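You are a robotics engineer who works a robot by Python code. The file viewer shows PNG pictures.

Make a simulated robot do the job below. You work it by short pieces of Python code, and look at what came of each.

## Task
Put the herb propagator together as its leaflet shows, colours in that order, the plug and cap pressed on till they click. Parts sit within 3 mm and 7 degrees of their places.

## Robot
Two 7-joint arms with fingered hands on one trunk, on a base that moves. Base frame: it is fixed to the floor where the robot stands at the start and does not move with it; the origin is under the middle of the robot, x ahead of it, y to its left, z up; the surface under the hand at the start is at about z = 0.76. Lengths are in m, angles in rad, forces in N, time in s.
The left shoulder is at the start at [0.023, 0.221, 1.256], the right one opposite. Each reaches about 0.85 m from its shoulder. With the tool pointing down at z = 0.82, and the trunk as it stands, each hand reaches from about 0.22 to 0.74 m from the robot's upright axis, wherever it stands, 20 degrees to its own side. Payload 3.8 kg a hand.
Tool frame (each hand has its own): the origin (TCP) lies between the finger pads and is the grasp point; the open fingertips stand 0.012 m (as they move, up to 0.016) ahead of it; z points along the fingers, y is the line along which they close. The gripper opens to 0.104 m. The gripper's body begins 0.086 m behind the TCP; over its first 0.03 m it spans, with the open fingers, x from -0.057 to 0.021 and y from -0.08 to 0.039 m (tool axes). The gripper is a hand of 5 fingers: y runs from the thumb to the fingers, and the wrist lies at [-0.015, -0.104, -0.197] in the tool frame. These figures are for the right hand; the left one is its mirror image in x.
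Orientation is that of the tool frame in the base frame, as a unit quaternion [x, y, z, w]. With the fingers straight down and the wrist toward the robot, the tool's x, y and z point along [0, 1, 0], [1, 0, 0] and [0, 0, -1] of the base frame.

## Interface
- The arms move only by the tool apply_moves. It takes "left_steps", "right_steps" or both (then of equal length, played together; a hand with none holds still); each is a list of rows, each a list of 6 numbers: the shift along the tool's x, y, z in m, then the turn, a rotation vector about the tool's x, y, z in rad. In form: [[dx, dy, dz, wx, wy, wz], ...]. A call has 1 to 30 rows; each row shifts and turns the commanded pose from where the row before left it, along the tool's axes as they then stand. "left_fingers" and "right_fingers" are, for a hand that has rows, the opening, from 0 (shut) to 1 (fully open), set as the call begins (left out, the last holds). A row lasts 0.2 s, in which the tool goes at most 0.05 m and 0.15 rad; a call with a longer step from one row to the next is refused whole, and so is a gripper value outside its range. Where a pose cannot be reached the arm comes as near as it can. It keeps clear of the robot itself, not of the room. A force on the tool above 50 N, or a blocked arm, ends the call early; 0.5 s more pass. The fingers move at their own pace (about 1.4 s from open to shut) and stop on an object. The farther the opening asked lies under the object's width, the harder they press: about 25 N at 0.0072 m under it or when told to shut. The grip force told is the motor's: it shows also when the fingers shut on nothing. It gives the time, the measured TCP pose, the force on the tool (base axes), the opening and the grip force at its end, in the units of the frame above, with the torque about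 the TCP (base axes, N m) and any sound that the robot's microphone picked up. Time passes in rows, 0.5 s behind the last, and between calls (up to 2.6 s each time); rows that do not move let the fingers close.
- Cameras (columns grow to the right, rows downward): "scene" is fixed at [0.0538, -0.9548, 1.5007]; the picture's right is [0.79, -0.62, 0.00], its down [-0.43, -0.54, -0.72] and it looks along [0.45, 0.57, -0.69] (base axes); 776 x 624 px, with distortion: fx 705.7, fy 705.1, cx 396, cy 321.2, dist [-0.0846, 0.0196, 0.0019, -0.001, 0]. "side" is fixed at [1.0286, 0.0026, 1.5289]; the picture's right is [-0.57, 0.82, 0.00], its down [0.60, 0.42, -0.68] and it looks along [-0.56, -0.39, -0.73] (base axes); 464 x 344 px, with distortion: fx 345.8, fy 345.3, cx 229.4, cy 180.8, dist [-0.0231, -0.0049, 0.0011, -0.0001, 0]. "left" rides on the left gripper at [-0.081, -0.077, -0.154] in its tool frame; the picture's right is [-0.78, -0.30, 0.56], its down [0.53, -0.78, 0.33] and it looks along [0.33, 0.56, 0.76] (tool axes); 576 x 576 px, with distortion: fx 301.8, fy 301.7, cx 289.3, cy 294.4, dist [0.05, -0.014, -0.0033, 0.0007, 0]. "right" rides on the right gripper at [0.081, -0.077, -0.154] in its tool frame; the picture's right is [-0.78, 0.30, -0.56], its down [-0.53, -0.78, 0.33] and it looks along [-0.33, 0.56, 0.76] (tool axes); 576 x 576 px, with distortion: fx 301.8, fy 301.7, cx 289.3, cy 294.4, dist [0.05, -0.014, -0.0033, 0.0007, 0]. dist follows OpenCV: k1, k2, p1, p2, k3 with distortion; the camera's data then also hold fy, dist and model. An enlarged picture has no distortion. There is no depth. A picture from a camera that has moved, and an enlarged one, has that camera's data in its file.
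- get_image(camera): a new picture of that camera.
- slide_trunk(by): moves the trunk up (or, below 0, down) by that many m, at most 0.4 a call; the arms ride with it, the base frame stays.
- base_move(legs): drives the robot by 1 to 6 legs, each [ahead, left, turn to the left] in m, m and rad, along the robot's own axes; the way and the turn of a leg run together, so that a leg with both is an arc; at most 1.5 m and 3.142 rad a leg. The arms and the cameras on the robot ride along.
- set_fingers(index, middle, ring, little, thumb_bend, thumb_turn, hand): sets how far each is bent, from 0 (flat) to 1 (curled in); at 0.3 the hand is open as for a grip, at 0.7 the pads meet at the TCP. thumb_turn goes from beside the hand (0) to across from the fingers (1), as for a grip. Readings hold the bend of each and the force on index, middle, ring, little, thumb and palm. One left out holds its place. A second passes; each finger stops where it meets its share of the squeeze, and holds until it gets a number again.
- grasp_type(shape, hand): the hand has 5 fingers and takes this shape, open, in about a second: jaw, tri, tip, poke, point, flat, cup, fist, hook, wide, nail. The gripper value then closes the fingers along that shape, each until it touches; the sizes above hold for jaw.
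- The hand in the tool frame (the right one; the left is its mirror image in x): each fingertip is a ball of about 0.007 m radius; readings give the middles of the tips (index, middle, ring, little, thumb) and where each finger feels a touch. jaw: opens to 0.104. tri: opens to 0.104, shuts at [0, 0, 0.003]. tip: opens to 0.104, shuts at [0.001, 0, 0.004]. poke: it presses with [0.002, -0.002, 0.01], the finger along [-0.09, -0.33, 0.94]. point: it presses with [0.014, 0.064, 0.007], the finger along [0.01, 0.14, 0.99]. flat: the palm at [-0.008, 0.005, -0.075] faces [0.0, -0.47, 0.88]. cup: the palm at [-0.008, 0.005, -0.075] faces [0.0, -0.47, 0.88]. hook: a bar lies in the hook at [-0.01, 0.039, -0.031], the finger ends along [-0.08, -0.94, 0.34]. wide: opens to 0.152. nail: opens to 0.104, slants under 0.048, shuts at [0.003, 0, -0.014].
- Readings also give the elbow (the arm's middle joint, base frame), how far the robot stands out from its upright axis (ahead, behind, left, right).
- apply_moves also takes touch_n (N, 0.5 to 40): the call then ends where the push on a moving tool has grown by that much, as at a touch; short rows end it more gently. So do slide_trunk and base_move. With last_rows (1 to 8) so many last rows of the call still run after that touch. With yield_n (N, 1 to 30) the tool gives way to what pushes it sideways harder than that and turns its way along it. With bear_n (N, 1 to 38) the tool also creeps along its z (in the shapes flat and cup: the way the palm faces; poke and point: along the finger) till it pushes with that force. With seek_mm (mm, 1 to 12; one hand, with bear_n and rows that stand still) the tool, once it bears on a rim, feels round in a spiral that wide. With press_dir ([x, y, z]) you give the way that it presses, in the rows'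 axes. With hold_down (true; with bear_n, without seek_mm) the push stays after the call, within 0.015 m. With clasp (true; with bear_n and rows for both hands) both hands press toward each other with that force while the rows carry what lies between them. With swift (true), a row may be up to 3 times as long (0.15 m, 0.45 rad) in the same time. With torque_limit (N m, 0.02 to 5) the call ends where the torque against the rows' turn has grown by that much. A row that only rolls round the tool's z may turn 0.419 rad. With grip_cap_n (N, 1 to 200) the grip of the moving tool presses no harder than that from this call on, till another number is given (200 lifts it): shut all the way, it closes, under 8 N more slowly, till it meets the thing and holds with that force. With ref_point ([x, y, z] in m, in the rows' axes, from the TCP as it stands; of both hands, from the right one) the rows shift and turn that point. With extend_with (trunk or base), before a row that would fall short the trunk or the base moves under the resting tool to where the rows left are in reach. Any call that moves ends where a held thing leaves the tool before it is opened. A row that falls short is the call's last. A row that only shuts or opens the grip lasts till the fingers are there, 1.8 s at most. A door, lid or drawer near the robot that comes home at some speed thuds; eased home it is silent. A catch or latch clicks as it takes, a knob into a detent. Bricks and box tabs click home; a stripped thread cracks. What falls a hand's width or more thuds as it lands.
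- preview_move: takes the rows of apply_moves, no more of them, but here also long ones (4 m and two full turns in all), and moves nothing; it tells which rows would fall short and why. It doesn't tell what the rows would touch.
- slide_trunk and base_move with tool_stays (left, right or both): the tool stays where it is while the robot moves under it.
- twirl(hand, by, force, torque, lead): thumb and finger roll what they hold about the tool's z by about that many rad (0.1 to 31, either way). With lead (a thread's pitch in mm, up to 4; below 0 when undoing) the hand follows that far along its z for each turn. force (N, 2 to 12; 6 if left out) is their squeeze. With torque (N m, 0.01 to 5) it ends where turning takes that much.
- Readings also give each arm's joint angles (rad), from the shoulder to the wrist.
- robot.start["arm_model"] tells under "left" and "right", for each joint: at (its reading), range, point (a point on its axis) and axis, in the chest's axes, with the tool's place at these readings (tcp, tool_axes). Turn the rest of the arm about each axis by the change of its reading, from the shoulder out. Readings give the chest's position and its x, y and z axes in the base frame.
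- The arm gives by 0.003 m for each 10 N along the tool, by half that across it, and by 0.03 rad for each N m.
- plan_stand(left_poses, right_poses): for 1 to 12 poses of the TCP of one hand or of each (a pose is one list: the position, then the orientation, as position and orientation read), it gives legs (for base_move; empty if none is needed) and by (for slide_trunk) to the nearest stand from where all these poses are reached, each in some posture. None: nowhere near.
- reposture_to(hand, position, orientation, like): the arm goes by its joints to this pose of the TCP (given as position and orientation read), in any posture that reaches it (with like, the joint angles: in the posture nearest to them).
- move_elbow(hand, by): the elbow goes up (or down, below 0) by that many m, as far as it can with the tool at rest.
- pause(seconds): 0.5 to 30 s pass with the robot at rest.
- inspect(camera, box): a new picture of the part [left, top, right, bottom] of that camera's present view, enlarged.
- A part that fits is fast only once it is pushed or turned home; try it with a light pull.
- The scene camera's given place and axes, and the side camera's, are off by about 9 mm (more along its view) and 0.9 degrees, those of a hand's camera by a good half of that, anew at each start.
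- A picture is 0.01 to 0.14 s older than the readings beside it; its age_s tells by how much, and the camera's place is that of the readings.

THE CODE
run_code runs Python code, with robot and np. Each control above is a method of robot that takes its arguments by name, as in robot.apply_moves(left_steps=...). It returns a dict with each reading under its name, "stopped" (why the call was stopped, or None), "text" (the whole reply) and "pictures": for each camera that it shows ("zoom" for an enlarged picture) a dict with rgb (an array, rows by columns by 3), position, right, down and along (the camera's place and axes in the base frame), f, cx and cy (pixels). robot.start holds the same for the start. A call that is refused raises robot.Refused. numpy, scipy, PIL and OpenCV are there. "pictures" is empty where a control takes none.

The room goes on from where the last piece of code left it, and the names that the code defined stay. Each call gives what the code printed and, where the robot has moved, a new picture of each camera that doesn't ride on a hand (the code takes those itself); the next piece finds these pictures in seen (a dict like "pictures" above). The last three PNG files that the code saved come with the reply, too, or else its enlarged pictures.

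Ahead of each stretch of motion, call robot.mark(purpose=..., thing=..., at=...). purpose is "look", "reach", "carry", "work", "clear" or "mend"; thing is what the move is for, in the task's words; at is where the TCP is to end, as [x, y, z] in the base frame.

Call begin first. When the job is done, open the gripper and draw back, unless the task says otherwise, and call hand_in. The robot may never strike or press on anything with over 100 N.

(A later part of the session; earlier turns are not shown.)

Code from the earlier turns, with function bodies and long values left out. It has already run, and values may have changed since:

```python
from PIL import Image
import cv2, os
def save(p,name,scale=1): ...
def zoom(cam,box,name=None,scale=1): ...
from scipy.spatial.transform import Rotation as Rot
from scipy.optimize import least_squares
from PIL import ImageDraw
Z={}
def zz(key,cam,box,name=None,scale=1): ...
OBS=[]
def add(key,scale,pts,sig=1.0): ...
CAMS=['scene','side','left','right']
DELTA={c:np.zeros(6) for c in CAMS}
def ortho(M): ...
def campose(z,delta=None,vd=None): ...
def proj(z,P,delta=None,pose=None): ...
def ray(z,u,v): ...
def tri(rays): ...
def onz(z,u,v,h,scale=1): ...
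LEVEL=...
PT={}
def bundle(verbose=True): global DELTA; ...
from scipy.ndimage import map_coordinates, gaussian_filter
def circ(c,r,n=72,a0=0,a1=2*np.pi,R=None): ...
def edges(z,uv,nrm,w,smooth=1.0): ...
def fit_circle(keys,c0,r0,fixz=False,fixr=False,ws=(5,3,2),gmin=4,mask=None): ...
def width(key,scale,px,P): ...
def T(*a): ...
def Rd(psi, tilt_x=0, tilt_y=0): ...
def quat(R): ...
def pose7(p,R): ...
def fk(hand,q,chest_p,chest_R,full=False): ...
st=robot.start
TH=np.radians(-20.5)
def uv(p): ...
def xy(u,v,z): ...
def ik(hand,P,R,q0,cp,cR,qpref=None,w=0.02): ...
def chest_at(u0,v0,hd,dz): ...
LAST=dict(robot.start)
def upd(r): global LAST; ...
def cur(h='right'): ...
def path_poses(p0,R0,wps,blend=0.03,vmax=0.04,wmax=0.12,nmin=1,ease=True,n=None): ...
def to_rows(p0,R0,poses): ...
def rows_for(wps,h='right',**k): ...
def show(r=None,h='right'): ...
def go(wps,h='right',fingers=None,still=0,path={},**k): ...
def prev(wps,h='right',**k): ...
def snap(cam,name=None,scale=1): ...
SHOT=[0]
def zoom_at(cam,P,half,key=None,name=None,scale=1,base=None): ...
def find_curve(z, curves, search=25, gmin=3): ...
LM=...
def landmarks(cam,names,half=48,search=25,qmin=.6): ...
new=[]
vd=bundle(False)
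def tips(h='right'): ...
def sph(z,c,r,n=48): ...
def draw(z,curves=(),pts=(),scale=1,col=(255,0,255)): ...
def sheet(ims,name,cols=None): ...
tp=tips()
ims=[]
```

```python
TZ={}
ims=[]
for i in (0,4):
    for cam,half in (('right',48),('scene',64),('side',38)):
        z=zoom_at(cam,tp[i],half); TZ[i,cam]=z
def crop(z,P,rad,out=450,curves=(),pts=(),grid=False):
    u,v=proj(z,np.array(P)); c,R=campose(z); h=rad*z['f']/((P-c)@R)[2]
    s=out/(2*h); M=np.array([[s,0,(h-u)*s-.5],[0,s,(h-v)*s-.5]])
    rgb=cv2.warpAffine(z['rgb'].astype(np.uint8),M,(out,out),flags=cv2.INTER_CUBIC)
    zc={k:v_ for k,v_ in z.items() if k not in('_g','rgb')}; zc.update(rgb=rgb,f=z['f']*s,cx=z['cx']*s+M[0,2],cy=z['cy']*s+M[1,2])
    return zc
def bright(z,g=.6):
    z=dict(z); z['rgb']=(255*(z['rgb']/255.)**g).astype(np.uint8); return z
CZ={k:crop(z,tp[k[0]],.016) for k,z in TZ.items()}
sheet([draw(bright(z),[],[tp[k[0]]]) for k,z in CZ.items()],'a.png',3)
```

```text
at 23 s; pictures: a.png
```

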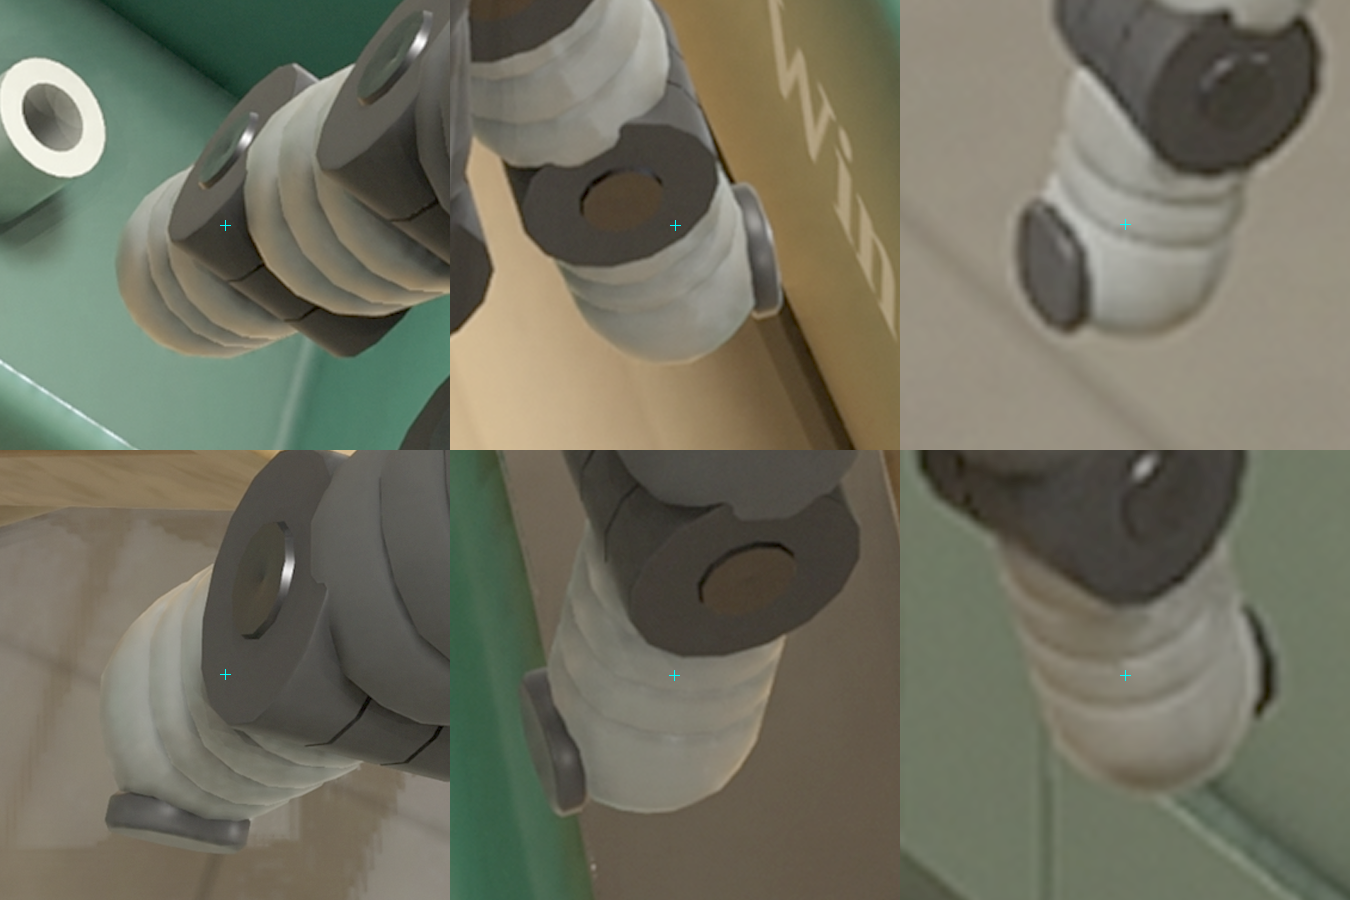

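```python
cen={(0,'right'):(210,263),(0,'scene'):(214,270),(0,'side'):(236,242),(4,'right'):(208,258),(4,'scene'):(207,255),(4,'side'):(248,237)}
p,R=cur()
for i in (0,4):
    rs=[ray(CZ[i,c],*cen[i,c]) for c in('right','scene','side')]; X=tri(rs)
    print(i,'offset tool mm',(R.T@(X-tp[i])*1000).round(2),'res',[round(np.linalg.norm(np.cross(X-c,d))*1000,2) for c,d in rs])
    X=tri(rs[1:]);print(i,'offset tool mm',(R.T@(X-tp[i])*1000).round(2))
print(R)
```

```text
0 offset tool mm [-1.43 -1.41  2.74] res [np.float64(0.11), np.float64(0.2), np.float64(0.19)]
0 offset tool mm [-1.54 -1.46  2.73]
4 offset tool mm [-0.6  -2.03  1.99] res [np.float64(0.13), np.float64(0.42), np.float64(0.34)]
4 offset tool mm [-0.53 -1.96  1.99]
[[ 0.3521  0.936   0.    ]
 [ 0.936  -0.3521  0.    ]
 [ 0.      0.     -1.    ]]
at 23 s; pictures: none, as the robot has not moved
```

```python
KNOWN={}
for (i,c),px in cen.items():
    Z[f'tip{i}{c}']=CZ[i,c]; OBS.append((f'tip{i}{c}',f'tip{i}',px[0],px[1],4.)); KNOWN[f'tip{i}']=(tp[i].copy(),.0006)
def bundle(verbose=True):
    global DELTA
    sh=lambda k:(Z[k]['cam'],Z[k].get('shot',0))
    seen_by={}
    for o in OBS: seen_by.setdefault(o[1],set()).add(sh(o[0]))
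    names=sorted(n for n,s in seen_by.items() if len(s)>1)
    obs=[o for o in OBS if o[1] in names]
    shots=sorted({sh(o[0]) for o in obs if Z[o[0]]['cam'] in('left','right')})
    P0=np.array([tri([ray(Z[o[0]],o[2],o[3]) for o in obs if o[1]==n]) for n in names])
    idx={n:i for i,n in enumerate(names)}; ns=len(shots)
    for o in obs: campose(Z[o[0]])
    ii=np.array([idx[o[1]] for o in obs]); UV=np.array([o[2:4] for o in obs]); SG=np.array([o[4] for o in obs])
    ci=np.array([CAMS.index(Z[o[0]]['cam']) for o in obs]); si=np.array([shots.index(sh(o[0])) if sh(o[0]) in shots else ns for o in obs])
    C0=np.array([Z[o[0]]['position'] for o in obs]); R0=np.array([Z[o[0]]['_R'] for o in obs]); F=np.array([Z[o[0]]['f'] for o in obs]); CC=np.array([[Z[o[0]]['cx'],Z[o[0]]['cy']] for o in obs])
    sg=np.array([[.004,.004,.007,.009,.009,.009]]*2+[[.0025,.0025,.004,.005,.005,.005]]*2); vs=np.array([.0004]*3+[.001]*3)
    lv=[[idx[n] for n in g if n in idx] for g in LEVEL]
    def res(x):
        dl=x[:24].reshape(4,6); vd=np.vstack([x[24:24+6*ns].reshape(-1,6),np.zeros(6)]); P=x[24+6*ns:].reshape(-1,3)
        d=dl[ci]+vd[si]; q=np.einsum('nji,nj->ni',R0,P[ii]-C0)-d[:,:3]; q=Rot.from_rotvec(-d[:,3:]).apply(q)
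        r=[((q[:,:2]/q[:,2:]*F[:,None]+CC-UV)/SG[:,None]).ravel(),(dl/sg).ravel(),(vd[:-1]/vs).ravel()]
        for g in lv: r.append((P[g,2]-P[g,2].mean())/.0002)
        for n,(p,s) in KNOWN.items(): r.append((P[idx[n]]-p)/s)
        return np.concatenate(r)
    x0=np.r_[np.concatenate([DELTA[c] for c in CAMS]),np.zeros(6*ns),P0.ravel()]
    s=least_squares(res,x0,loss='soft_l1',f_scale=2,x_scale=1e-3); x=s.x
    DELTA={c:x[6*i:6*i+6].copy() for i,c in enumerate(CAMS)}; vd={k:x[24+6*i:30+6*i].copy() for i,k in enumerate(shots)}; P=x[24+6*ns:].reshape(-1,3)
    for z in Z.values():
        k=(z['cam'],z.get('shot',0))
        if k in vd: z['vd']=vd[k]
    for n,p in zip(names,P): PT[n]=p.copy()
    print('rms',np.sqrt(np.mean(s.fun**2)).round(2))
    if verbose:
        for c in CAMS: print(c,DELTA[c])
        for k,v in vd.items(): print(k,(v*1000).round(2))
    for o in obs:
        e=proj(Z[o[0]],PT[o[1]])-o[2:4]
        if np.linalg.norm(e)>3.5*o[4]: print('  big',o[0],o[1],e.round(1))
    return vd
bundle()
for n in ['S1','S4','W4','W3','W2','W1','D2','WHnf','tip0','tip4']: print(n,PT[n],uv(PT[n]))
def chest(): return np.array(LAST['chest position']),ortho(np.array(LAST['chest axes']).T)
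TD=np.degrees(TH)
q,e,el=ik('right',PT['W4']+[0,0,.07],Rd(TD),np.array([0.7,1.0,-0.9,2.0,0.5,-1.1,0.9]),*chest()); print(q,e,uv(el))
q0=np.array(LAST['right_joint angles'])
for t in np.linspace(0,1,9):
    P,R_,pts,_=fk('right',q0+(q-q0)*t,*chest(),True); print(uv(P).round(3),R_[:,2].round(2),uv(pts[3]).round(2))
prev([(PT['W4']+[0,0,.07],Rd(TD))])
```

```text
rms 0.46
scene [-0.0023 -0.0025 -0.0015  0.0005  0.004  -0.0014]
side [-0.0006  0.0003  0.0072  0.0005  0.0001 -0.0101]
left [ 0.      0.0003 -0.0036 -0.0019  0.0011  0.0042]
right [ 0.0024 -0.0017 -0.0008  0.0008  0.0044 -0.0073]
('left', 0) [-0.1  -0.1  -0.13  0.44 -0.14 -0.18]
('left', 1) [ 0.1   0.11  0.1  -0.52  0.18  0.34]
('right', 0) [ 0.09  0.2   0.17 -0.62  0.29 -0.01]
('right', 1) [-0.04 -0.24 -0.18  0.66 -0.13 -0.23]
S1 [ 0.4842 -0.5206  0.7843] [ 0.6358 -0.3181  0.7843]
S4 [ 0.4184 -0.7203  0.7842] [ 0.6441 -0.5282  0.7842]
W4 [ 0.4724 -0.3888  0.8182] [ 0.5787 -0.1988  0.8182]
W3 [ 0.484  -0.358   0.8183] [ 0.5787 -0.1658  0.8183]
W2 [ 0.4957 -0.3271  0.8183] [ 0.5788 -0.1328  0.8183]
W1 [ 0.5071 -0.2959  0.8183] [ 0.5786 -0.0995  0.8183]
D2 [ 0.5361 -0.3589  0.8296] [ 0.6278 -0.1484  0.8296]
WHnf [ 0.501  -0.2775  0.7857] [ 0.5664 -0.0844  0.7857]
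tip0 [ 0.3072 -0.6259  0.9422] [ 0.507  -0.4787  0.9422]
tip4 [ 0.1971 -0.5845  0.9425] [ 0.3893 -0.4785  0.9425]
[ 0.6939  1.1123 -0.8458  2.3486  0.5888 -1.3688  1.0792] 8.801728036143386e-06 [ 0.2894 -0.4849  1.0586]
[ 0.449 -0.479  0.944] [-0. -0. -1.] [ 0.16 -0.41  1.4 ]
[ 0.465 -0.459  0.91 ] [-0.01  0.01 -1.  ] [ 0.16 -0.45  1.36]
[ 0.483 -0.433  0.882] [-0.02  0.01 -1.  ] [ 0.16 -0.48  1.32]
[ 0.503 -0.4    0.862] [-0.02  0.02 -1.  ] [ 0.17 -0.51  1.28]
[ 0.523 -0.363  0.85 ] [-0.02  0.01 -1.  ] [ 0.19 -0.52  1.23]
[ 0.542 -0.323  0.848] [-0.02  0.01 -1.  ] [ 0.21 -0.53  1.18]
[ 0.559 -0.281  0.854] [-0.01  0.01 -1.  ] [ 0.23 -0.52  1.14]
[ 0.571 -0.24   0.867] [-0.01  0.   -1.  ] [ 0.26 -0.51  1.09]
[ 0.579 -0.199  0.888] [-0.  0. -1.] [ 0.29 -0.48  1.06]
10 every row is in reach
right fingertips at the last pose, as now bent (base frame): [[0.528, -0.41, 0.886], [0.467, -0.396, 0.935], [0.458, -0.41, 0.944], [0.454, -0.42, 0.95], [0.417, -0.368, 0.886]]
at 26 s; pictures: scene, side
```

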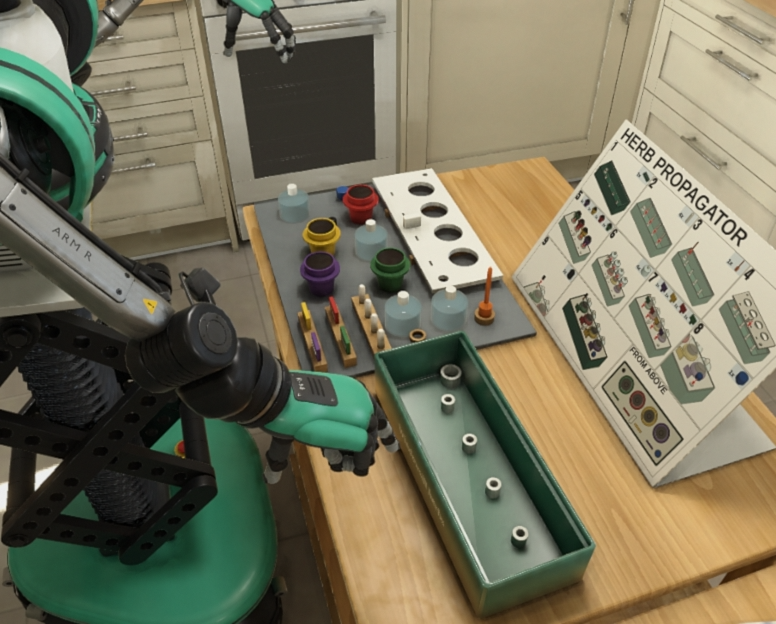

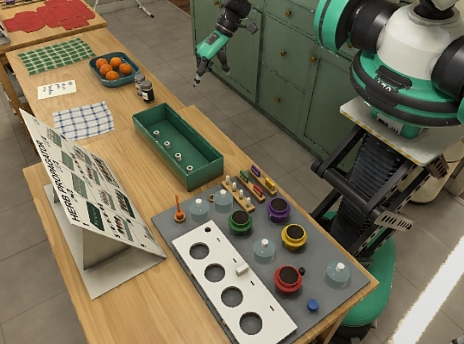

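```python
for h in (.10,.12):
  for qg in ([0.7,1.0,-0.9,2.0,0.5,-1.1,0.9],[0.9,1.5,-1.2,2.0,0.8,-0.8,1.1]):
    q,e,el=ik('right',PT['W4']+[0,0,h],Rd(TD),np.array(qg),*chest()); 
    zs=[fk('right',q0+(q-q0)*t,*chest())[0][2] for t in np.linspace(0,1,11)]
    print(h,q.round(2),uv(el).round(2),min(zs))
```

```text
0.1 [ 0.75  1.12 -0.81  2.38  0.67 -1.43  1.06] [ 0.3  -0.49  1.07] 0.8639323119802482
0.1 [ 1.09  1.21 -1.17  2.38  0.73 -1.34  1.18] [ 0.31 -0.5   1.11] 0.867222696797618
0.12 [ 0.79  1.11 -0.78  2.39  0.73 -1.47  1.05] [ 0.3  -0.49  1.07] 0.8731284522723632
0.12 [ 1.14  1.21 -1.14  2.39  0.79 -1.37  1.16] [ 0.31 -0.5   1.12] 0.8774538283840503
at 26 s; pictures: none, as the robot has not moved
```

```python
def mark(purpose,thing,at): robot.mark(purpose=purpose,thing=thing,at=[round(float(a),4) for a in at])
P=PT['W4']+[0,0,.12]
q,e,el=ik('right',P,Rd(TD),np.array([0.85,1.3,-1.05,2.0,0.7,-1.0,1.1]),*chest())
mark('reach','first wick',PT['W4']+[0,0,-.005])
r=upd(robot.reposture_to(hand='right',position=[float(a) for a in P],orientation=[float(a) for a in quat(Rd(TD))],like=[float(a) for a in q])); show(r); print(r['right_joint angles'],r['right_elbow'],r['chest position'])
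SHOT[0]=2
landmarks('right',['S1','S2','SF','ring','phole'])
snap('right','a.png',1.5);
```

```text
Traceback (most recent call last):
  File "code23", line 6, in <module>
    r=upd(robot.reposture_to(hand='right',position=[float(a) for a in P],orientation=[float(a) for a in quat(Rd(TD))],like=[float(a) for a in q])); show(r); print(r['right_joint angles'],r['right_elbow'],r['chest position'])
          ~~~~~~~~~~~~~~~~~~^^^^^^^^^^^^^^^^^^^^^^^^^^^^^^^^^^^^^^^^^^^^^^^^^^^^^^^^^^^^^^^^^^^^^^^^^^^^^^^^^^^^^^^^^^^^^^^^^^^^^^^^^^^^^^^^^^^^^
Refused: it found no way there; nothing moved
at 26 s; pictures: scene, side
```

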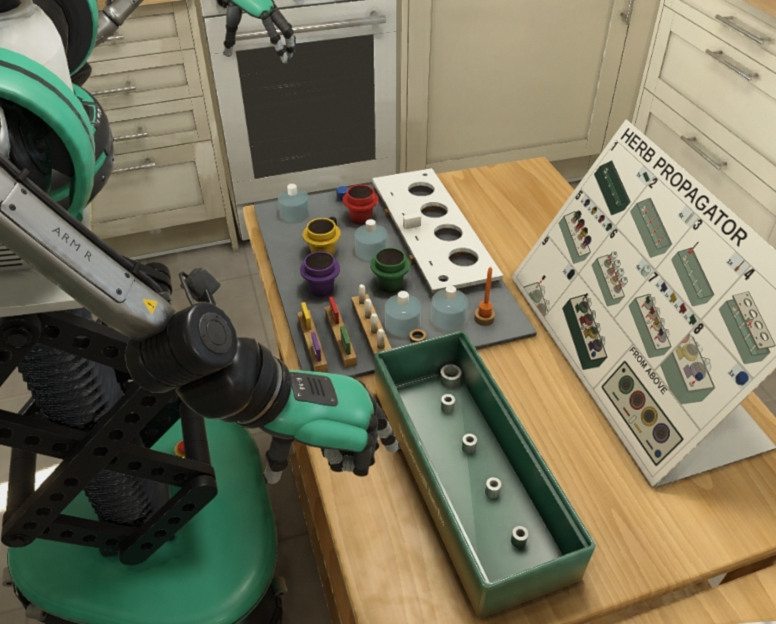

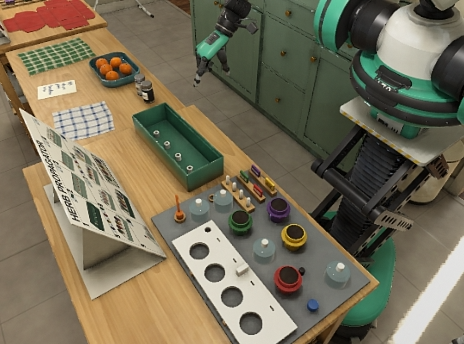

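```python
mark('reach','first wick',PT['W4']+[0,0,-.005])
go([(xy(.56,-.25,.92),Rd(TD)),(PT['W4']+[0,0,.045],Rd(TD))],fingers=.21,path=dict(blend=.08))
print(LAST['right_joint angles'],LAST['right_elbow'],LAST['chest position'],LAST['right_fingertips'])
SHOT[0]=2
landmarks('right',['S1','S2','SF','ring','phole'])
snap('right','a.png',1.5);
p,R=cur()
zs=zoom_at('scene',p+[0,0,.02],80,name='b.png',scale=1.2); zd=zoom_at('side',p+[0,0,.02],45,name='c.png',scale=2)
```

```text
t 28.8 stop: None | p [ 0.4731 -0.3898  0.8625] uv [ 0.5797 -0.1994  0.8625] F [0.1, 1.1, -0.3] M [-0.02, -0.02, -0.02] open 0.0209 grip 0.0 ff [0.1, 0.0, 0.1, 0.0, 0.0, 0.1]
   extra {"right joints allow a turn about the tool's z of": [1.222, -2.793]}
[-0.855, 2.262, 0.511, 2.311, 0.641, -0.881, 1.803] [0.1872, -0.5483, 1.265] [0.1398, -0.0639, 1.1785] [[-0.0002, 0.0185, 0.0041], [-0.0072, -0.0042, -0.047], [-0.0252, -0.0068, -0.055], [-0.0355, -0.009, -0.062], [-0.0001, -0.019, 0.0031]]
right2_S1 [14. -5.] 0 9
right2_S2 [ 19.9 -18.7] 0.12 1.3
right2_SF [-9.8 -7.8] 0.1 2.9
right2_ring [-8.2  8.3] 0.9 11.4
right2_phole [-8.3  3. ] 0.92 15.0
at 29 s; pictures: scene, side, a.png, b.png, c.png
```

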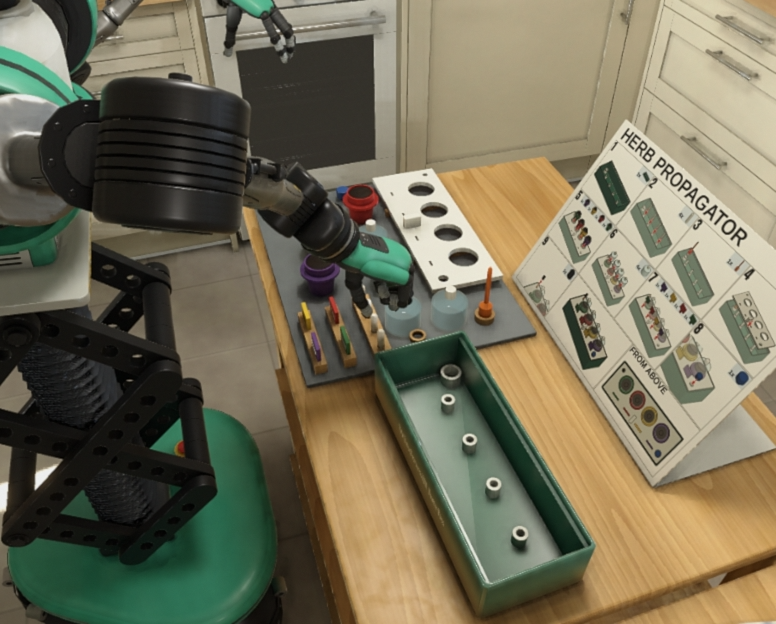

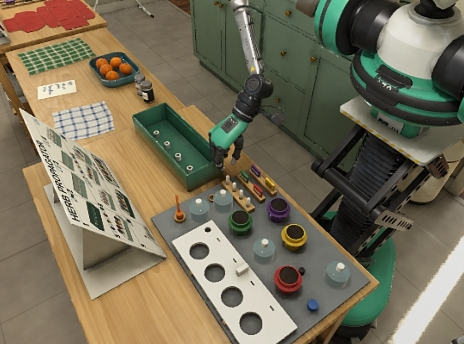

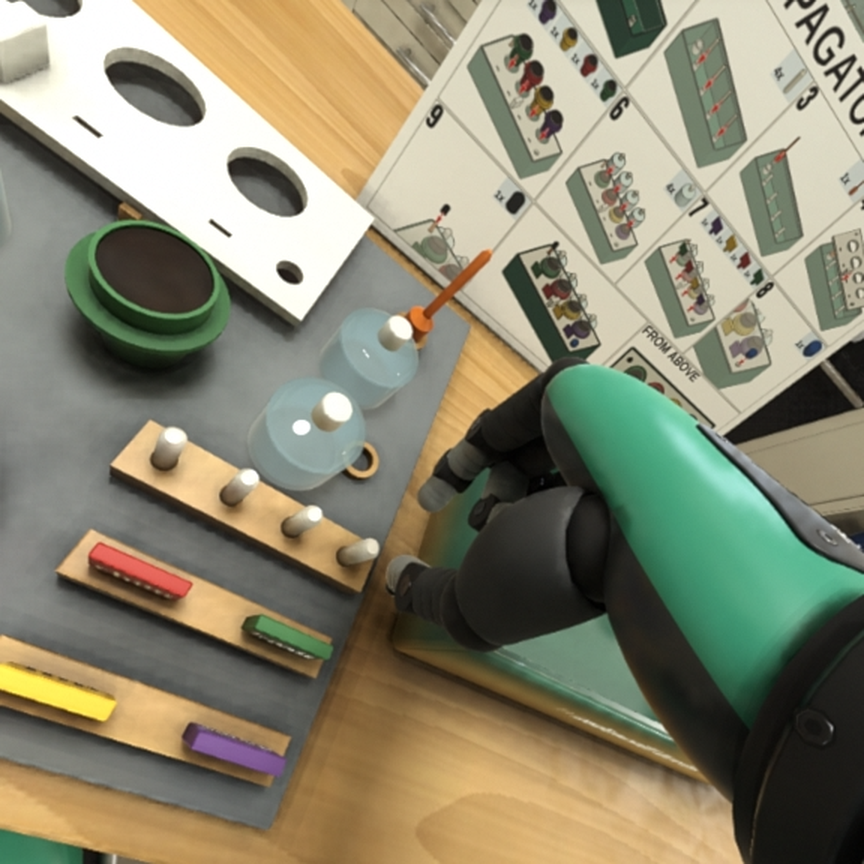

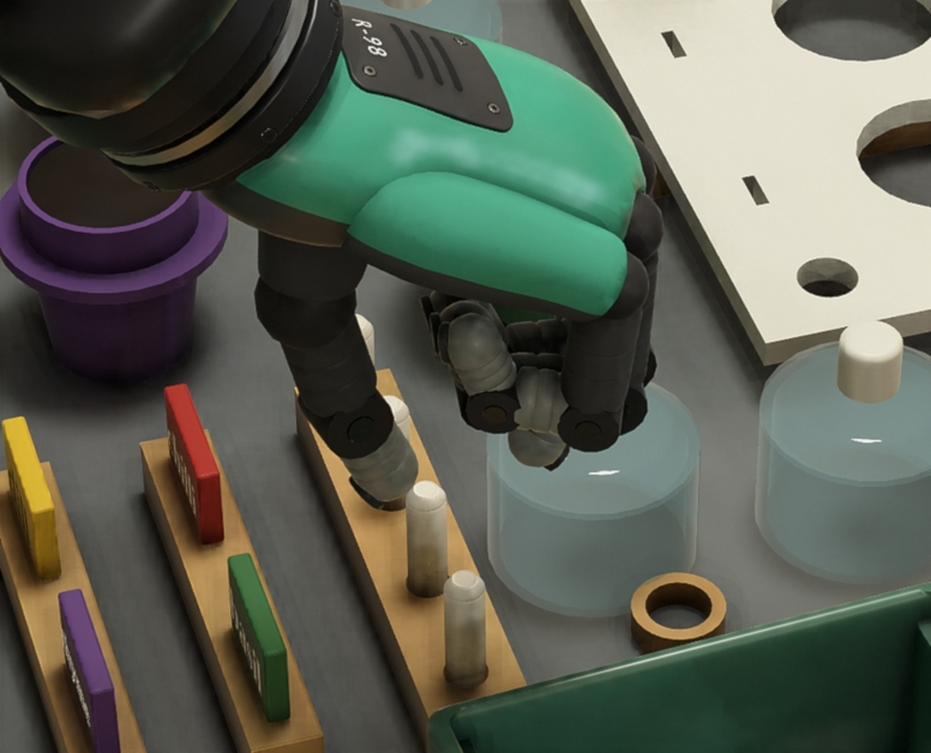

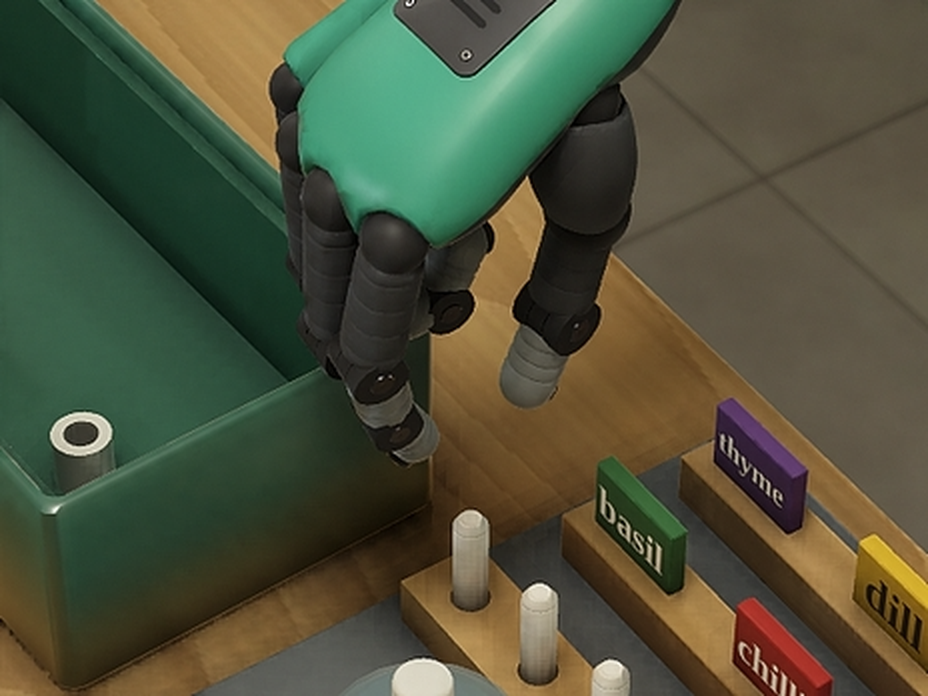

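```python
p,R=cur()
def on_tool_x(z,u,v,s,x):
    c,d=ray(z,u/s-.5,v/s-.5); c=R.T@(c-p); d=R.T@d; return (c+d*(x-c[0])/d[0]).round(4)
for n,px,x in (('little PIP',(588,432),-.049),('little DIP',(494,413),-.045),('thumb IP',(365,427),-.007),('little MCP',(625,285),-.047),('ring PIP',(630,405),-.035)): print(n,on_tool_x(zs,*px,1.2,x))
for n,px,x in (('index PIP',(383,385),.013),('index DIP',(397,437),.009),('thumb IP',(578,328),.007),('middle DIP',(453,312),-.001),('index MCP',(392,243),.011)): print(n,on_tool_x(zd,*px,2,x))
tp=tips()
zr=zoom_at('right',(PT['W4']+p)/2,75,key='right2_w')
im=draw(zr,[circ(PT[n],.0033) for n in('W4','W3')]+[sph(zr,tp[i],.007) for i in(0,4)],[],2); im.save('a.png')
sheet([draw(zs,[circ(PT[n],.0033) for n in('W4','W3')]+[sph(zs,tp[i],.007) for i in(0,4)],[],1.2),draw(zd,[circ(PT[n],.0033) for n in('W4','W3')]+[sph(zd,tp[i],.007) for i in(0,4)],[],2)],'b.png')
```

```text
little PIP [-0.049   0.0133 -0.0425]
little DIP [-0.045  -0.0068 -0.0499]
thumb IP [-0.007  -0.026  -0.0183]
little MCP [-0.047   0.0218 -0.0804]
ring PIP [-0.035   0.0277 -0.0347]
index PIP [ 0.013   0.0341 -0.0355]
index DIP [ 0.009   0.0277 -0.0099]
thumb IP [ 0.007  -0.0308 -0.0164]
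middle DIP [-0.001   0.0036 -0.0338]
index MCP [ 0.011   0.0294 -0.0796]
at 29 s; pictures: a.png, b.png
```

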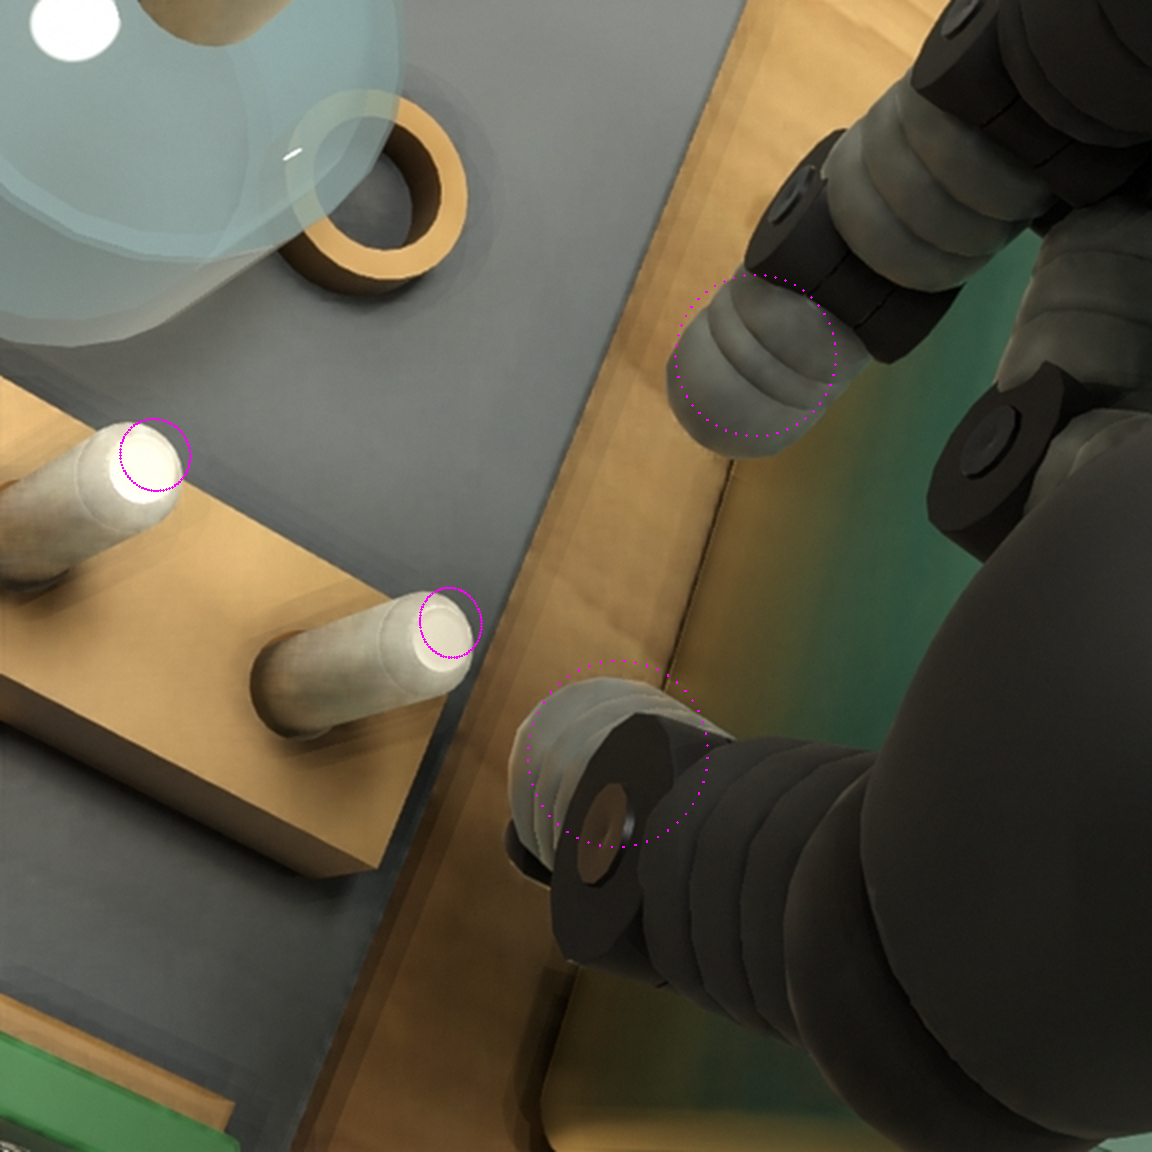

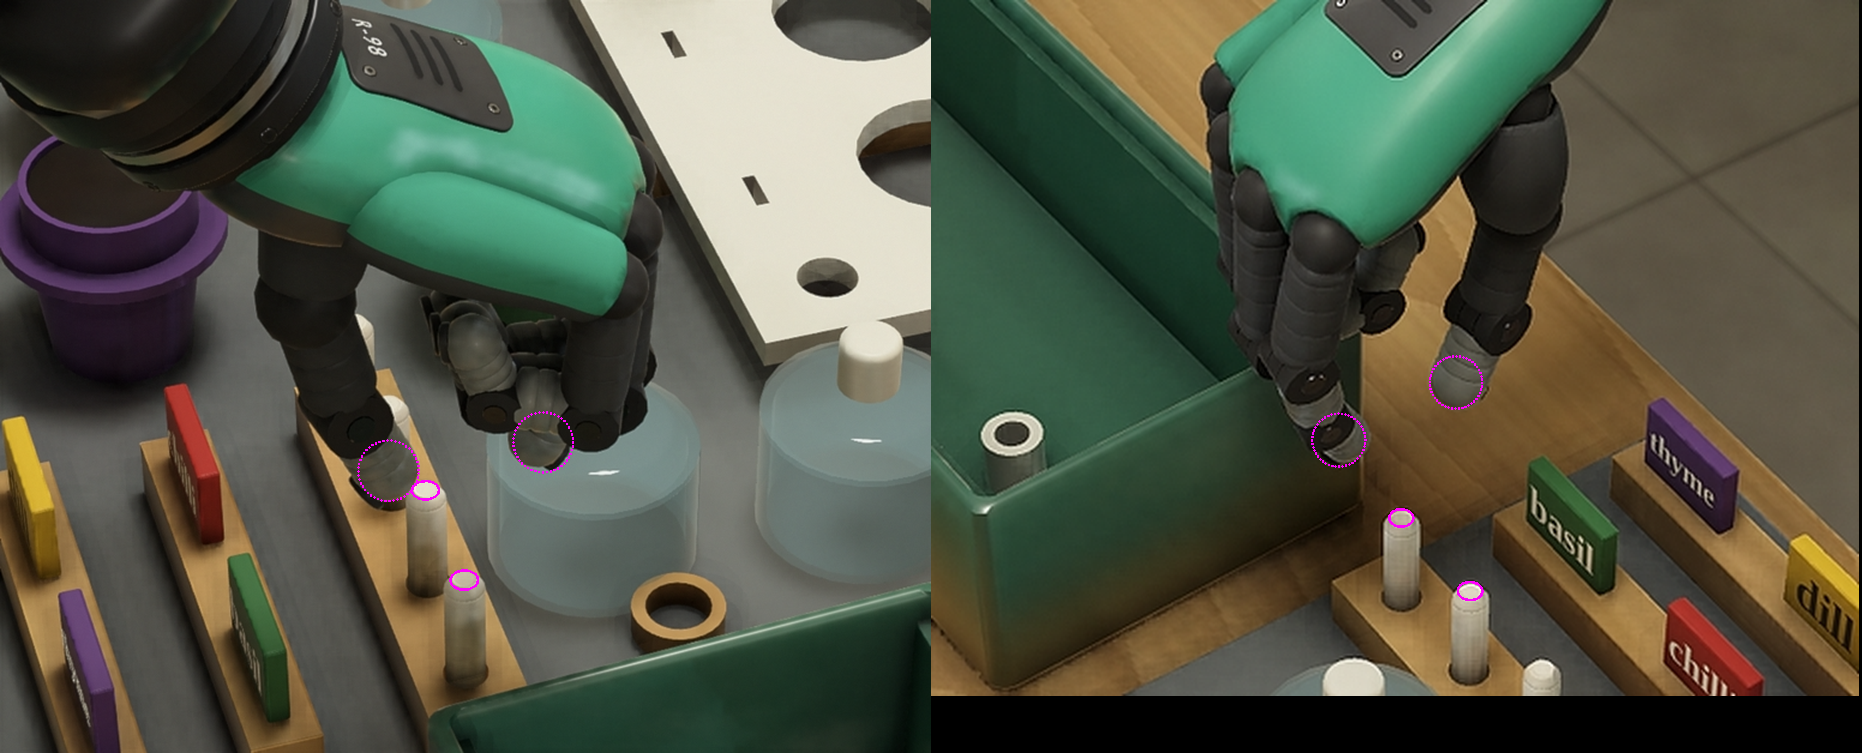

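```python
def camtool(z,p,q):
    R=Rot.from_quat(q).as_matrix(); campose(z); return R.T@(np.array(z['position'])-p), Rot.from_matrix(R.T@z['_R']).as_rotvec()
print(camtool(Z['r_wick'],np.array(st['right_position']),st['right_orientation']))
print(camtool(Z['right1_S1'],np.array([0.2532,-0.6041,0.9453]),[0.822,0.569,0.0,0.001]))
print(camtool(Z['right2_w'],np.array(LAST['right_position']),LAST['right_orientation']))
print(LAST['right_orientation'],quat(Rd(TD)))
r=robot.get_image(camera='right'); print(r.keys()); print(r['text'])
for k in Z:
    if k.startswith(('right1','tip0r','right2')): print(k,Z[k]['position'],Z[k]['along'])
print(fk('right',LAST['right_joint angles'],*chest())[0])
```

```text
(array([ 0.0807, -0.0755, -0.1554]), array([-0.6718,  0.6704,  2.5091]))
(array([ 0.0793, -0.076 , -0.1523]), array([-0.6752,  0.6692,  2.5079]))
(array([ 0.0808, -0.0793, -0.155 ]), array([-0.671 ,  0.6744,  2.5063]))
[0.823, 0.568, -0.002, 0.0] [0.8216 0.57   0.     0.    ]
dict_keys(['stopped', 'text', 'taken', 'pictures'])
taken
right1_S1 [ 0.2098 -0.5029  1.0974] [ 0.4012 -0.5106 -0.7605]
right1_S2 [ 0.2098 -0.5029  1.0974] [ 0.4012 -0.5106 -0.7605]
right1_S3 [ 0.2098 -0.5029  1.0974] [ 0.4012 -0.5106 -0.7605]
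right1_S4 [ 0.2098 -0.5029  1.0974] [ 0.4012 -0.5105 -0.7605]
right1_SF [ 0.2098 -0.5029  1.0974] [ 0.4012 -0.5106 -0.7605]
right1_ring [ 0.2098 -0.5029  1.0974] [ 0.4012 -0.5106 -0.7605]
tip0right [ 0.2098 -0.5029  1.0974] [ 0.4012 -0.5105 -0.7605]
right2_ring [ 0.4281 -0.2858  1.0174] [ 0.4007 -0.5096 -0.7614]
right2_phole [ 0.4281 -0.2858  1.0174] [ 0.4007 -0.5096 -0.7614]
right2_w [ 0.4281 -0.2858  1.0174] [ 0.4007 -0.5096 -0.7614]
[ 0.4734 -0.3896  0.8631]
at 29 s; pictures: none, as the robot has not moved
```

```python
R0d=Rd(0); Mx=np.diag([-1,1,1.])
Ml=R0d.T@Z['l_far']['_R']; Ml=Mx@Ml@Mx
MOUNT_R=ortho(R0d.T@Z['r_wick']['_R']+Ml); MOUNT_P=np.array([.081,-.077,-.154])
def tcp_from(z):
    z=dict(z); z.setdefault('cam','right'); campose(z); R=z['_R']@MOUNT_R.T; return np.array(z['position'])-R@MOUNT_P,R
for k in ('r_wick','right1_S1','right2_w'):
    p_,R_=tcp_from(Z[k]); print(p_,quat(R_))
p1,R1=tcp_from(Z['right1_S1'])
KNOWN={'tip0':(p1+R1@[0.0002,0.0584,0.0017],.0008),'tip4':(p1+R1@[-0.0004,-0.0588,0.002],.0008)}
add('right2_w',2,dict(W3=(145,464),W4=(443,633),WHnn=(378,866)),.7)
Z['s2']=zs; Z['d2']=zd
p2,R2=tcp_from(Z['right2_w'])
add('right2_w',2,dict(tipb0=(753,372),tipb4=(605,771)),2)
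add('s2',1.2,dict(tipb0=(539,440),tipb4=(384,473)),2)
add('d2',2,dict(tipb0=(413,439),tipb4=(528,380)),1)
KNOWN.update({'tipb0':(p2+R2@[-0.0002,0.0185,0.0041],.0008),'tipb4':(p2+R2@[-0.0001,-0.019,0.0031],.0008)})
vd=bundle()
for n in ('tipb0','tipb4'): print(n,R2.T@(PT[n]-p2))
for n in ('tip0','tip4'): print(n,R1.T@(PT[n]-p1))
print('W4 in tool',R2.T@(PT['W4']-p2), uv(PT['W4']))
```

```text
[ 0.3016 -0.4668  1.0249] [0.7071 0.7071 0.0002 0.0002]
[ 0.2531 -0.6063  0.9437] [ 0.8227  0.5685 -0.0009  0.001 ]
[ 0.4713 -0.389   0.8635] [ 0.8227  0.5685 -0.0008  0.0002]
rms 0.52
scene [-0.0007 -0.0022 -0.0013  0.0006  0.0021 -0.0025]
side [ 0.0002 -0.0001  0.0077  0.0003 -0.0007 -0.0122]
left [ 0.0006  0.0007 -0.0042 -0.003   0.0011  0.0031]
right [ 0.0028 -0.0014 -0.      0.0027  0.0039 -0.0088]
('left', 0) [-0.24 -0.   -0.08  0.05 -0.62 -0.34]
('left', 1) [ 0.26  0.02  0.04 -0.16  0.67  0.47]
('right', 0) [ 0.04  0.47 -0.07 -1.24 -0.35  0.03]
('right', 1) [-0.1  -0.22 -0.22  0.41 -0.59 -0.35]
('right', 2) [ 0.13 -0.23  0.29  0.82  1.25  0.06]
tipb0 [-0.0004  0.0191  0.0042]
tipb4 [-0.0002 -0.0181  0.0037]
tip0 [0.0005 0.058  0.0019]
tip4 [ 0.0001 -0.0597  0.0013]
W4 in tool [0.0004 0.0008 0.0454] [ 0.5785 -0.199   0.8181]
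at 29 s; pictures: none, as the robot has not moved
```

```python
CAMP=[None]
def sync():
    b=snap('right'); CAMP[0]=tcp_from(b); return b
def cur(h='right'):
    if h=='right' and CAMP[0] is not None: return CAMP[0][0].copy(),CAMP[0][1].copy()
    return np.array(LAST[h+'_position'],float),Rot.from_quat(LAST[h+'_orientation']).as_matrix()
def go(wps,h='right',fingers=None,still=0,path={},quiet=False,**k):
    rows=rows_for(wps,h,**path) if wps else []
    rows+= [[0.]*6]*still
    a={h+'_steps':rows}
    if fingers is not None: a[h+'_fingers']=float(fingers)
    r=upd(robot.apply_moves(**a,**k)); SHOT[0]+=1
    if h=='right':
        if 'right' in r['pictures']: CAMP[0]=tcp_from(r['pictures']['right'])
        else: sync()
    if not quiet: show(r,h)
    return r
def show(r=None,h='right'):
    r=r or LAST; p,R=cur(h)
    print('t',r.get('t'),'stop:',r.get('stopped'),'| uv',uv(p),'read',uv(np.array(r[h+'_position'])),'F',r[h+'_contact_force'],'M',r[h+'_moment'],'open',r[h+'_opening'],'grip',r[h+'_grip_force'],'ff',r[h+'_finger forces'])
    known=set(robot.start.keys()); ex={k:v for k,v in r.items() if k not in known and 'allow a turn' not in k}
    if ex: print('   extra',ex)
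sync(); p,R=cur()
tgt=PT['W4']+[0,0,-.005]-R@[-.0003,.0005,0]
r=go([(tgt,Rd(TD))],path=dict(vmax=.022)); print(r['pictures'].keys())
r=go([],fingers=0,still=1,grip_cap_n=8); print(r['right_fingertips'])
p,R=cur()
zr=zoom_at('right',p+[0,0,-.012],55); zs=zoom_at('scene',p+[0,0,-.012],64); zd=zoom_at('side',p+[0,0,-.012],38)
sheet([draw(crop(z,p+[0,0,-.012],.035,600)) for z in(zr,zs,zd)],'a.png')
```

```text
t 30.2 stop: None | uv [ 0.5803 -0.1985  0.8119] read [ 0.5806 -0.1992  0.811 ] F [-0.1, 0.0, 0.3] M [0.04, 0.05, -0.03] open 0.0209 grip 0.1 ff [0.0, 0.1, 0.0, 0.0, 0.0, 0.0]
dict_keys([])
t 31.7 stop: None | uv [ 0.5804 -0.1986  0.8122] read [ 0.5807 -0.1993  0.8112] F [0.2, 0.1, 0.5] M [-0.01, 0.03, 0.02] open 0.0012 grip 8.1 ff [8.0, 0.1, 0.0, 0.0, 7.7, 0.0]
   extra {'left_mean force': [-0.23, 0.08, -0.19], 'right_mean force': [-0.01, 0.04, 0.34], 'right_touch': [[0.0002, 0.0049, 0.004], None, None, None, [-0.001, -0.0052, 0.0044]]}
[[0.0006, 0.0086, 0.0045], [-0.008, -0.0028, -0.0538], [-0.0251, -0.0069, -0.0591], [-0.036, -0.0084, -0.0661], [-0.0005, -0.0108, 0.0032]]
at 32 s; pictures: scene, side, a.png
```

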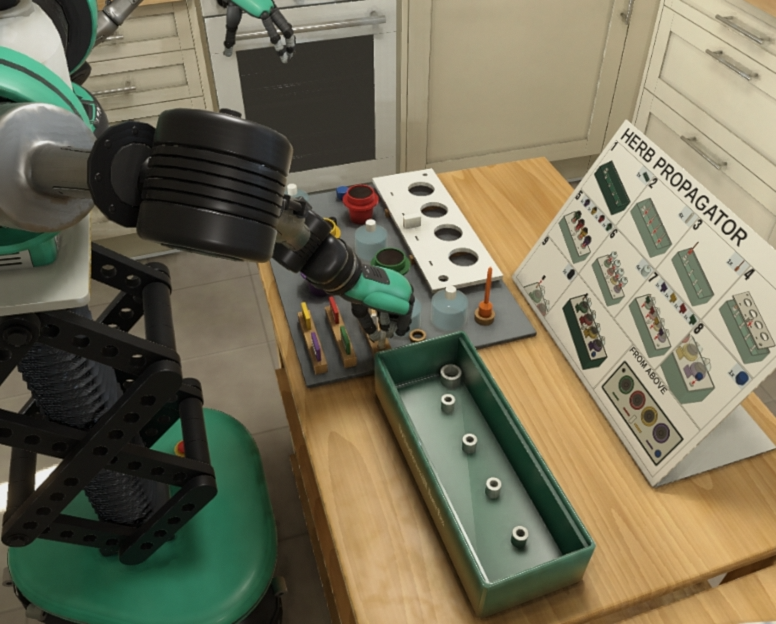

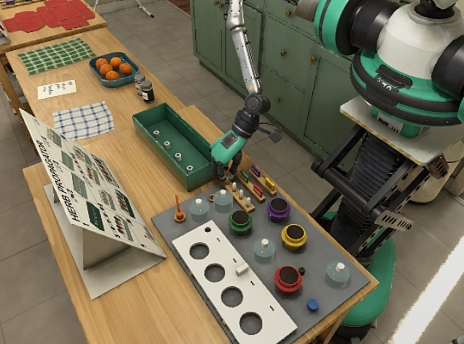

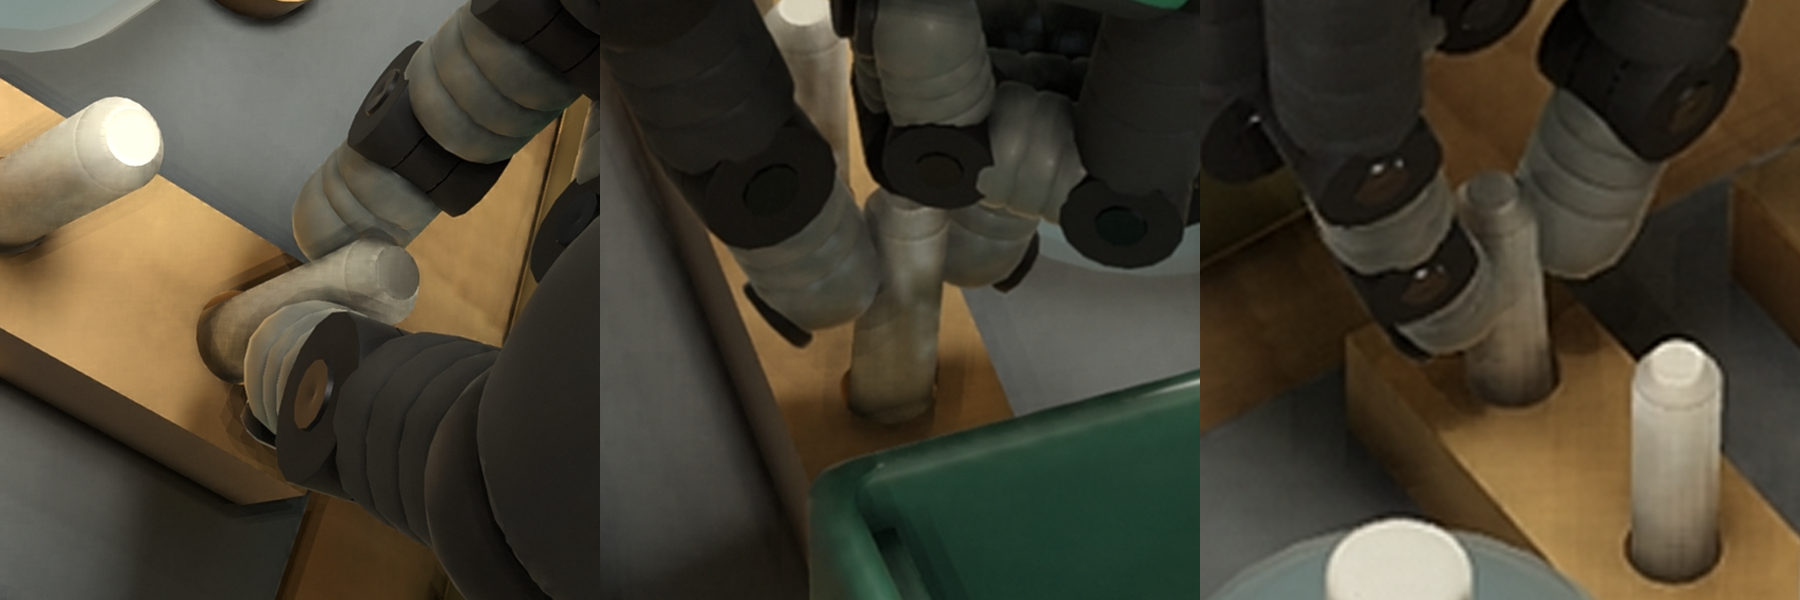

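```python
# dead-reckoned aim, blended with the two noisy readings
def meas():
    p1,R1=CAMP[0]; p2=np.array(LAST['right_position']); R2=Rot.from_quat(LAST['right_orientation']).as_matrix()
    return (p1+p2)/2,ortho(R1+R2)
EST=[meas()[0],Rd(TD)]; LOG=[]
def cur(h='right'):
    if h=='right': return EST[0].copy(),EST[1].copy()
    return np.array(LAST[h+'_position'],float),Rot.from_quat(LAST[h+'_orientation']).as_matrix()
def run(rows,fingers=None,gain=.35,quiet=False,**k):
    a={'right_steps':rows}
    if fingers is not None: a['right_fingers']=float(fingers)
    p,R=cur()
    for w in rows: p=p+R@np.array(w[:3]); R=R@Rot.from_rotvec(w[3:]).as_matrix()
    r=upd(robot.apply_moves(**a,**k)); SHOT[0]+=1; sync(); pm,Rm=meas()
    moved=any(any(w) for w in rows)
    LOG.append((p,R,CAMP[0],np.array(r['right_position']),r['right_orientation']))
    dp=pm-p; dr=Rot.from_matrix(Rm@R.T).as_rotvec()
    if r['stopped'] or 'bear_n' in k or 'yield_n' in k or np.linalg.norm(dp)>.004 or np.linalg.norm(dr)>.02: EST[:]=[pm,Rm if np.linalg.norm(dr)>.008 else R]
    else: EST[:]=[p+dp*gain*moved,R]
    if not quiet: show(r); print('   cam-aim',(uv(CAMP[0][0]-p)*1000).round(1),'read-aim',(uv(np.array(r['right_position'])-p)*1000).round(1),'rot',(uv(dr)*1000).round(1))
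    return r
def go(wps,fingers=None,still=0,path={},**k):
    rows=rows_for(wps,'right',**path) if wps else []
    return run(rows+[[0.]*6]*still,fingers,**k)
TT=np.degrees(np.arctan2(*(PT['S1']-PT['S4'])[[1,0]]))-90; print('tank heading',TT)
p,R=cur(); Rp=Rd(TD-10)
mark('carry','first wick into its socket',PT['S1']+[0,0,.027])
go([(p+[0,0,.028],R)],path=dict(vmax=.014,ease=True))
p,R=cur()
go([(np.r_[p[:2],.915],R),(np.r_[PT['S1'][:2],.915],Rp),(PT['S1']+[0,0,.052],Rp)],path=dict(blend=.045,vmax=.03))
def views(P,rad=.035,name='a.png',cams=('right','scene','side'),out=600,curves=(),g=.75):
    V={}
    for c in cams:
        b=snap(c); cc,Rc=campose(b); half=max({'right':48,'left':48,'scene':64.7,'side':38.7}[c],rad*b['f']/((P-cc)@Rc)[2]*1.05*(b['rgb'].shape[1]/b['rgb'].shape[0]))
        V[c]=zoom_at(c,P,half,base=b)
    global CR
    CR={c:crop(z,P,rad,out) for c,z in V.items()}
    if name: sheet([draw(bright(z,g),curves) for z in CR.values()],name)
    return V
p,R=cur(); V=views(p+[0,0,-.025],.04,curves=[circ(PT['S1'],.00904)])
```

```text
tank heading -18.104190486062535
t 33.1 stop: None | uv [ 0.5807 -0.1989  0.84  ] read [ 0.5814 -0.1994  0.8398] F [-0.2, -0.1, 0.3] M [0.03, 0.01, 0.01] open 0.0029 grip 7.9 ff [8.2, 0.0, 0.0, 0.0, 8.2, 0.0]
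   extra {'right_touch': [[0.0002, 0.0048, 0.0036], None, None, None, [-0.0007, -0.0054, 0.004]]}
   cam-aim [0.4 0.7 1.8] read-aim [ 0.9 -0.5  0.1] rot [-0.5  0.1  6.2]
t 35.7 stop: None | uv [ 0.6356 -0.318   0.8363] read [ 0.6349 -0.3178  0.8369] F [0.4, -0.4, 0.3] M [0.01, 0.03, -0.01] open 0.0029 grip 8.1 ff [8.1, 0.0, 0.1, 0.0, 8.2, 0.0]
   extra {'right_touch': [[0.0013, 0.0033, 0.0044], None, None, None, [-0.0004, -0.0047, 0.0043]]}
   cam-aim [-0.2 -0.1  0.7] read-aim [-0.9  0.3  0.8] rot [-0.3  3.1  3.9]
at 36 s; pictures: scene, side, a.png
```

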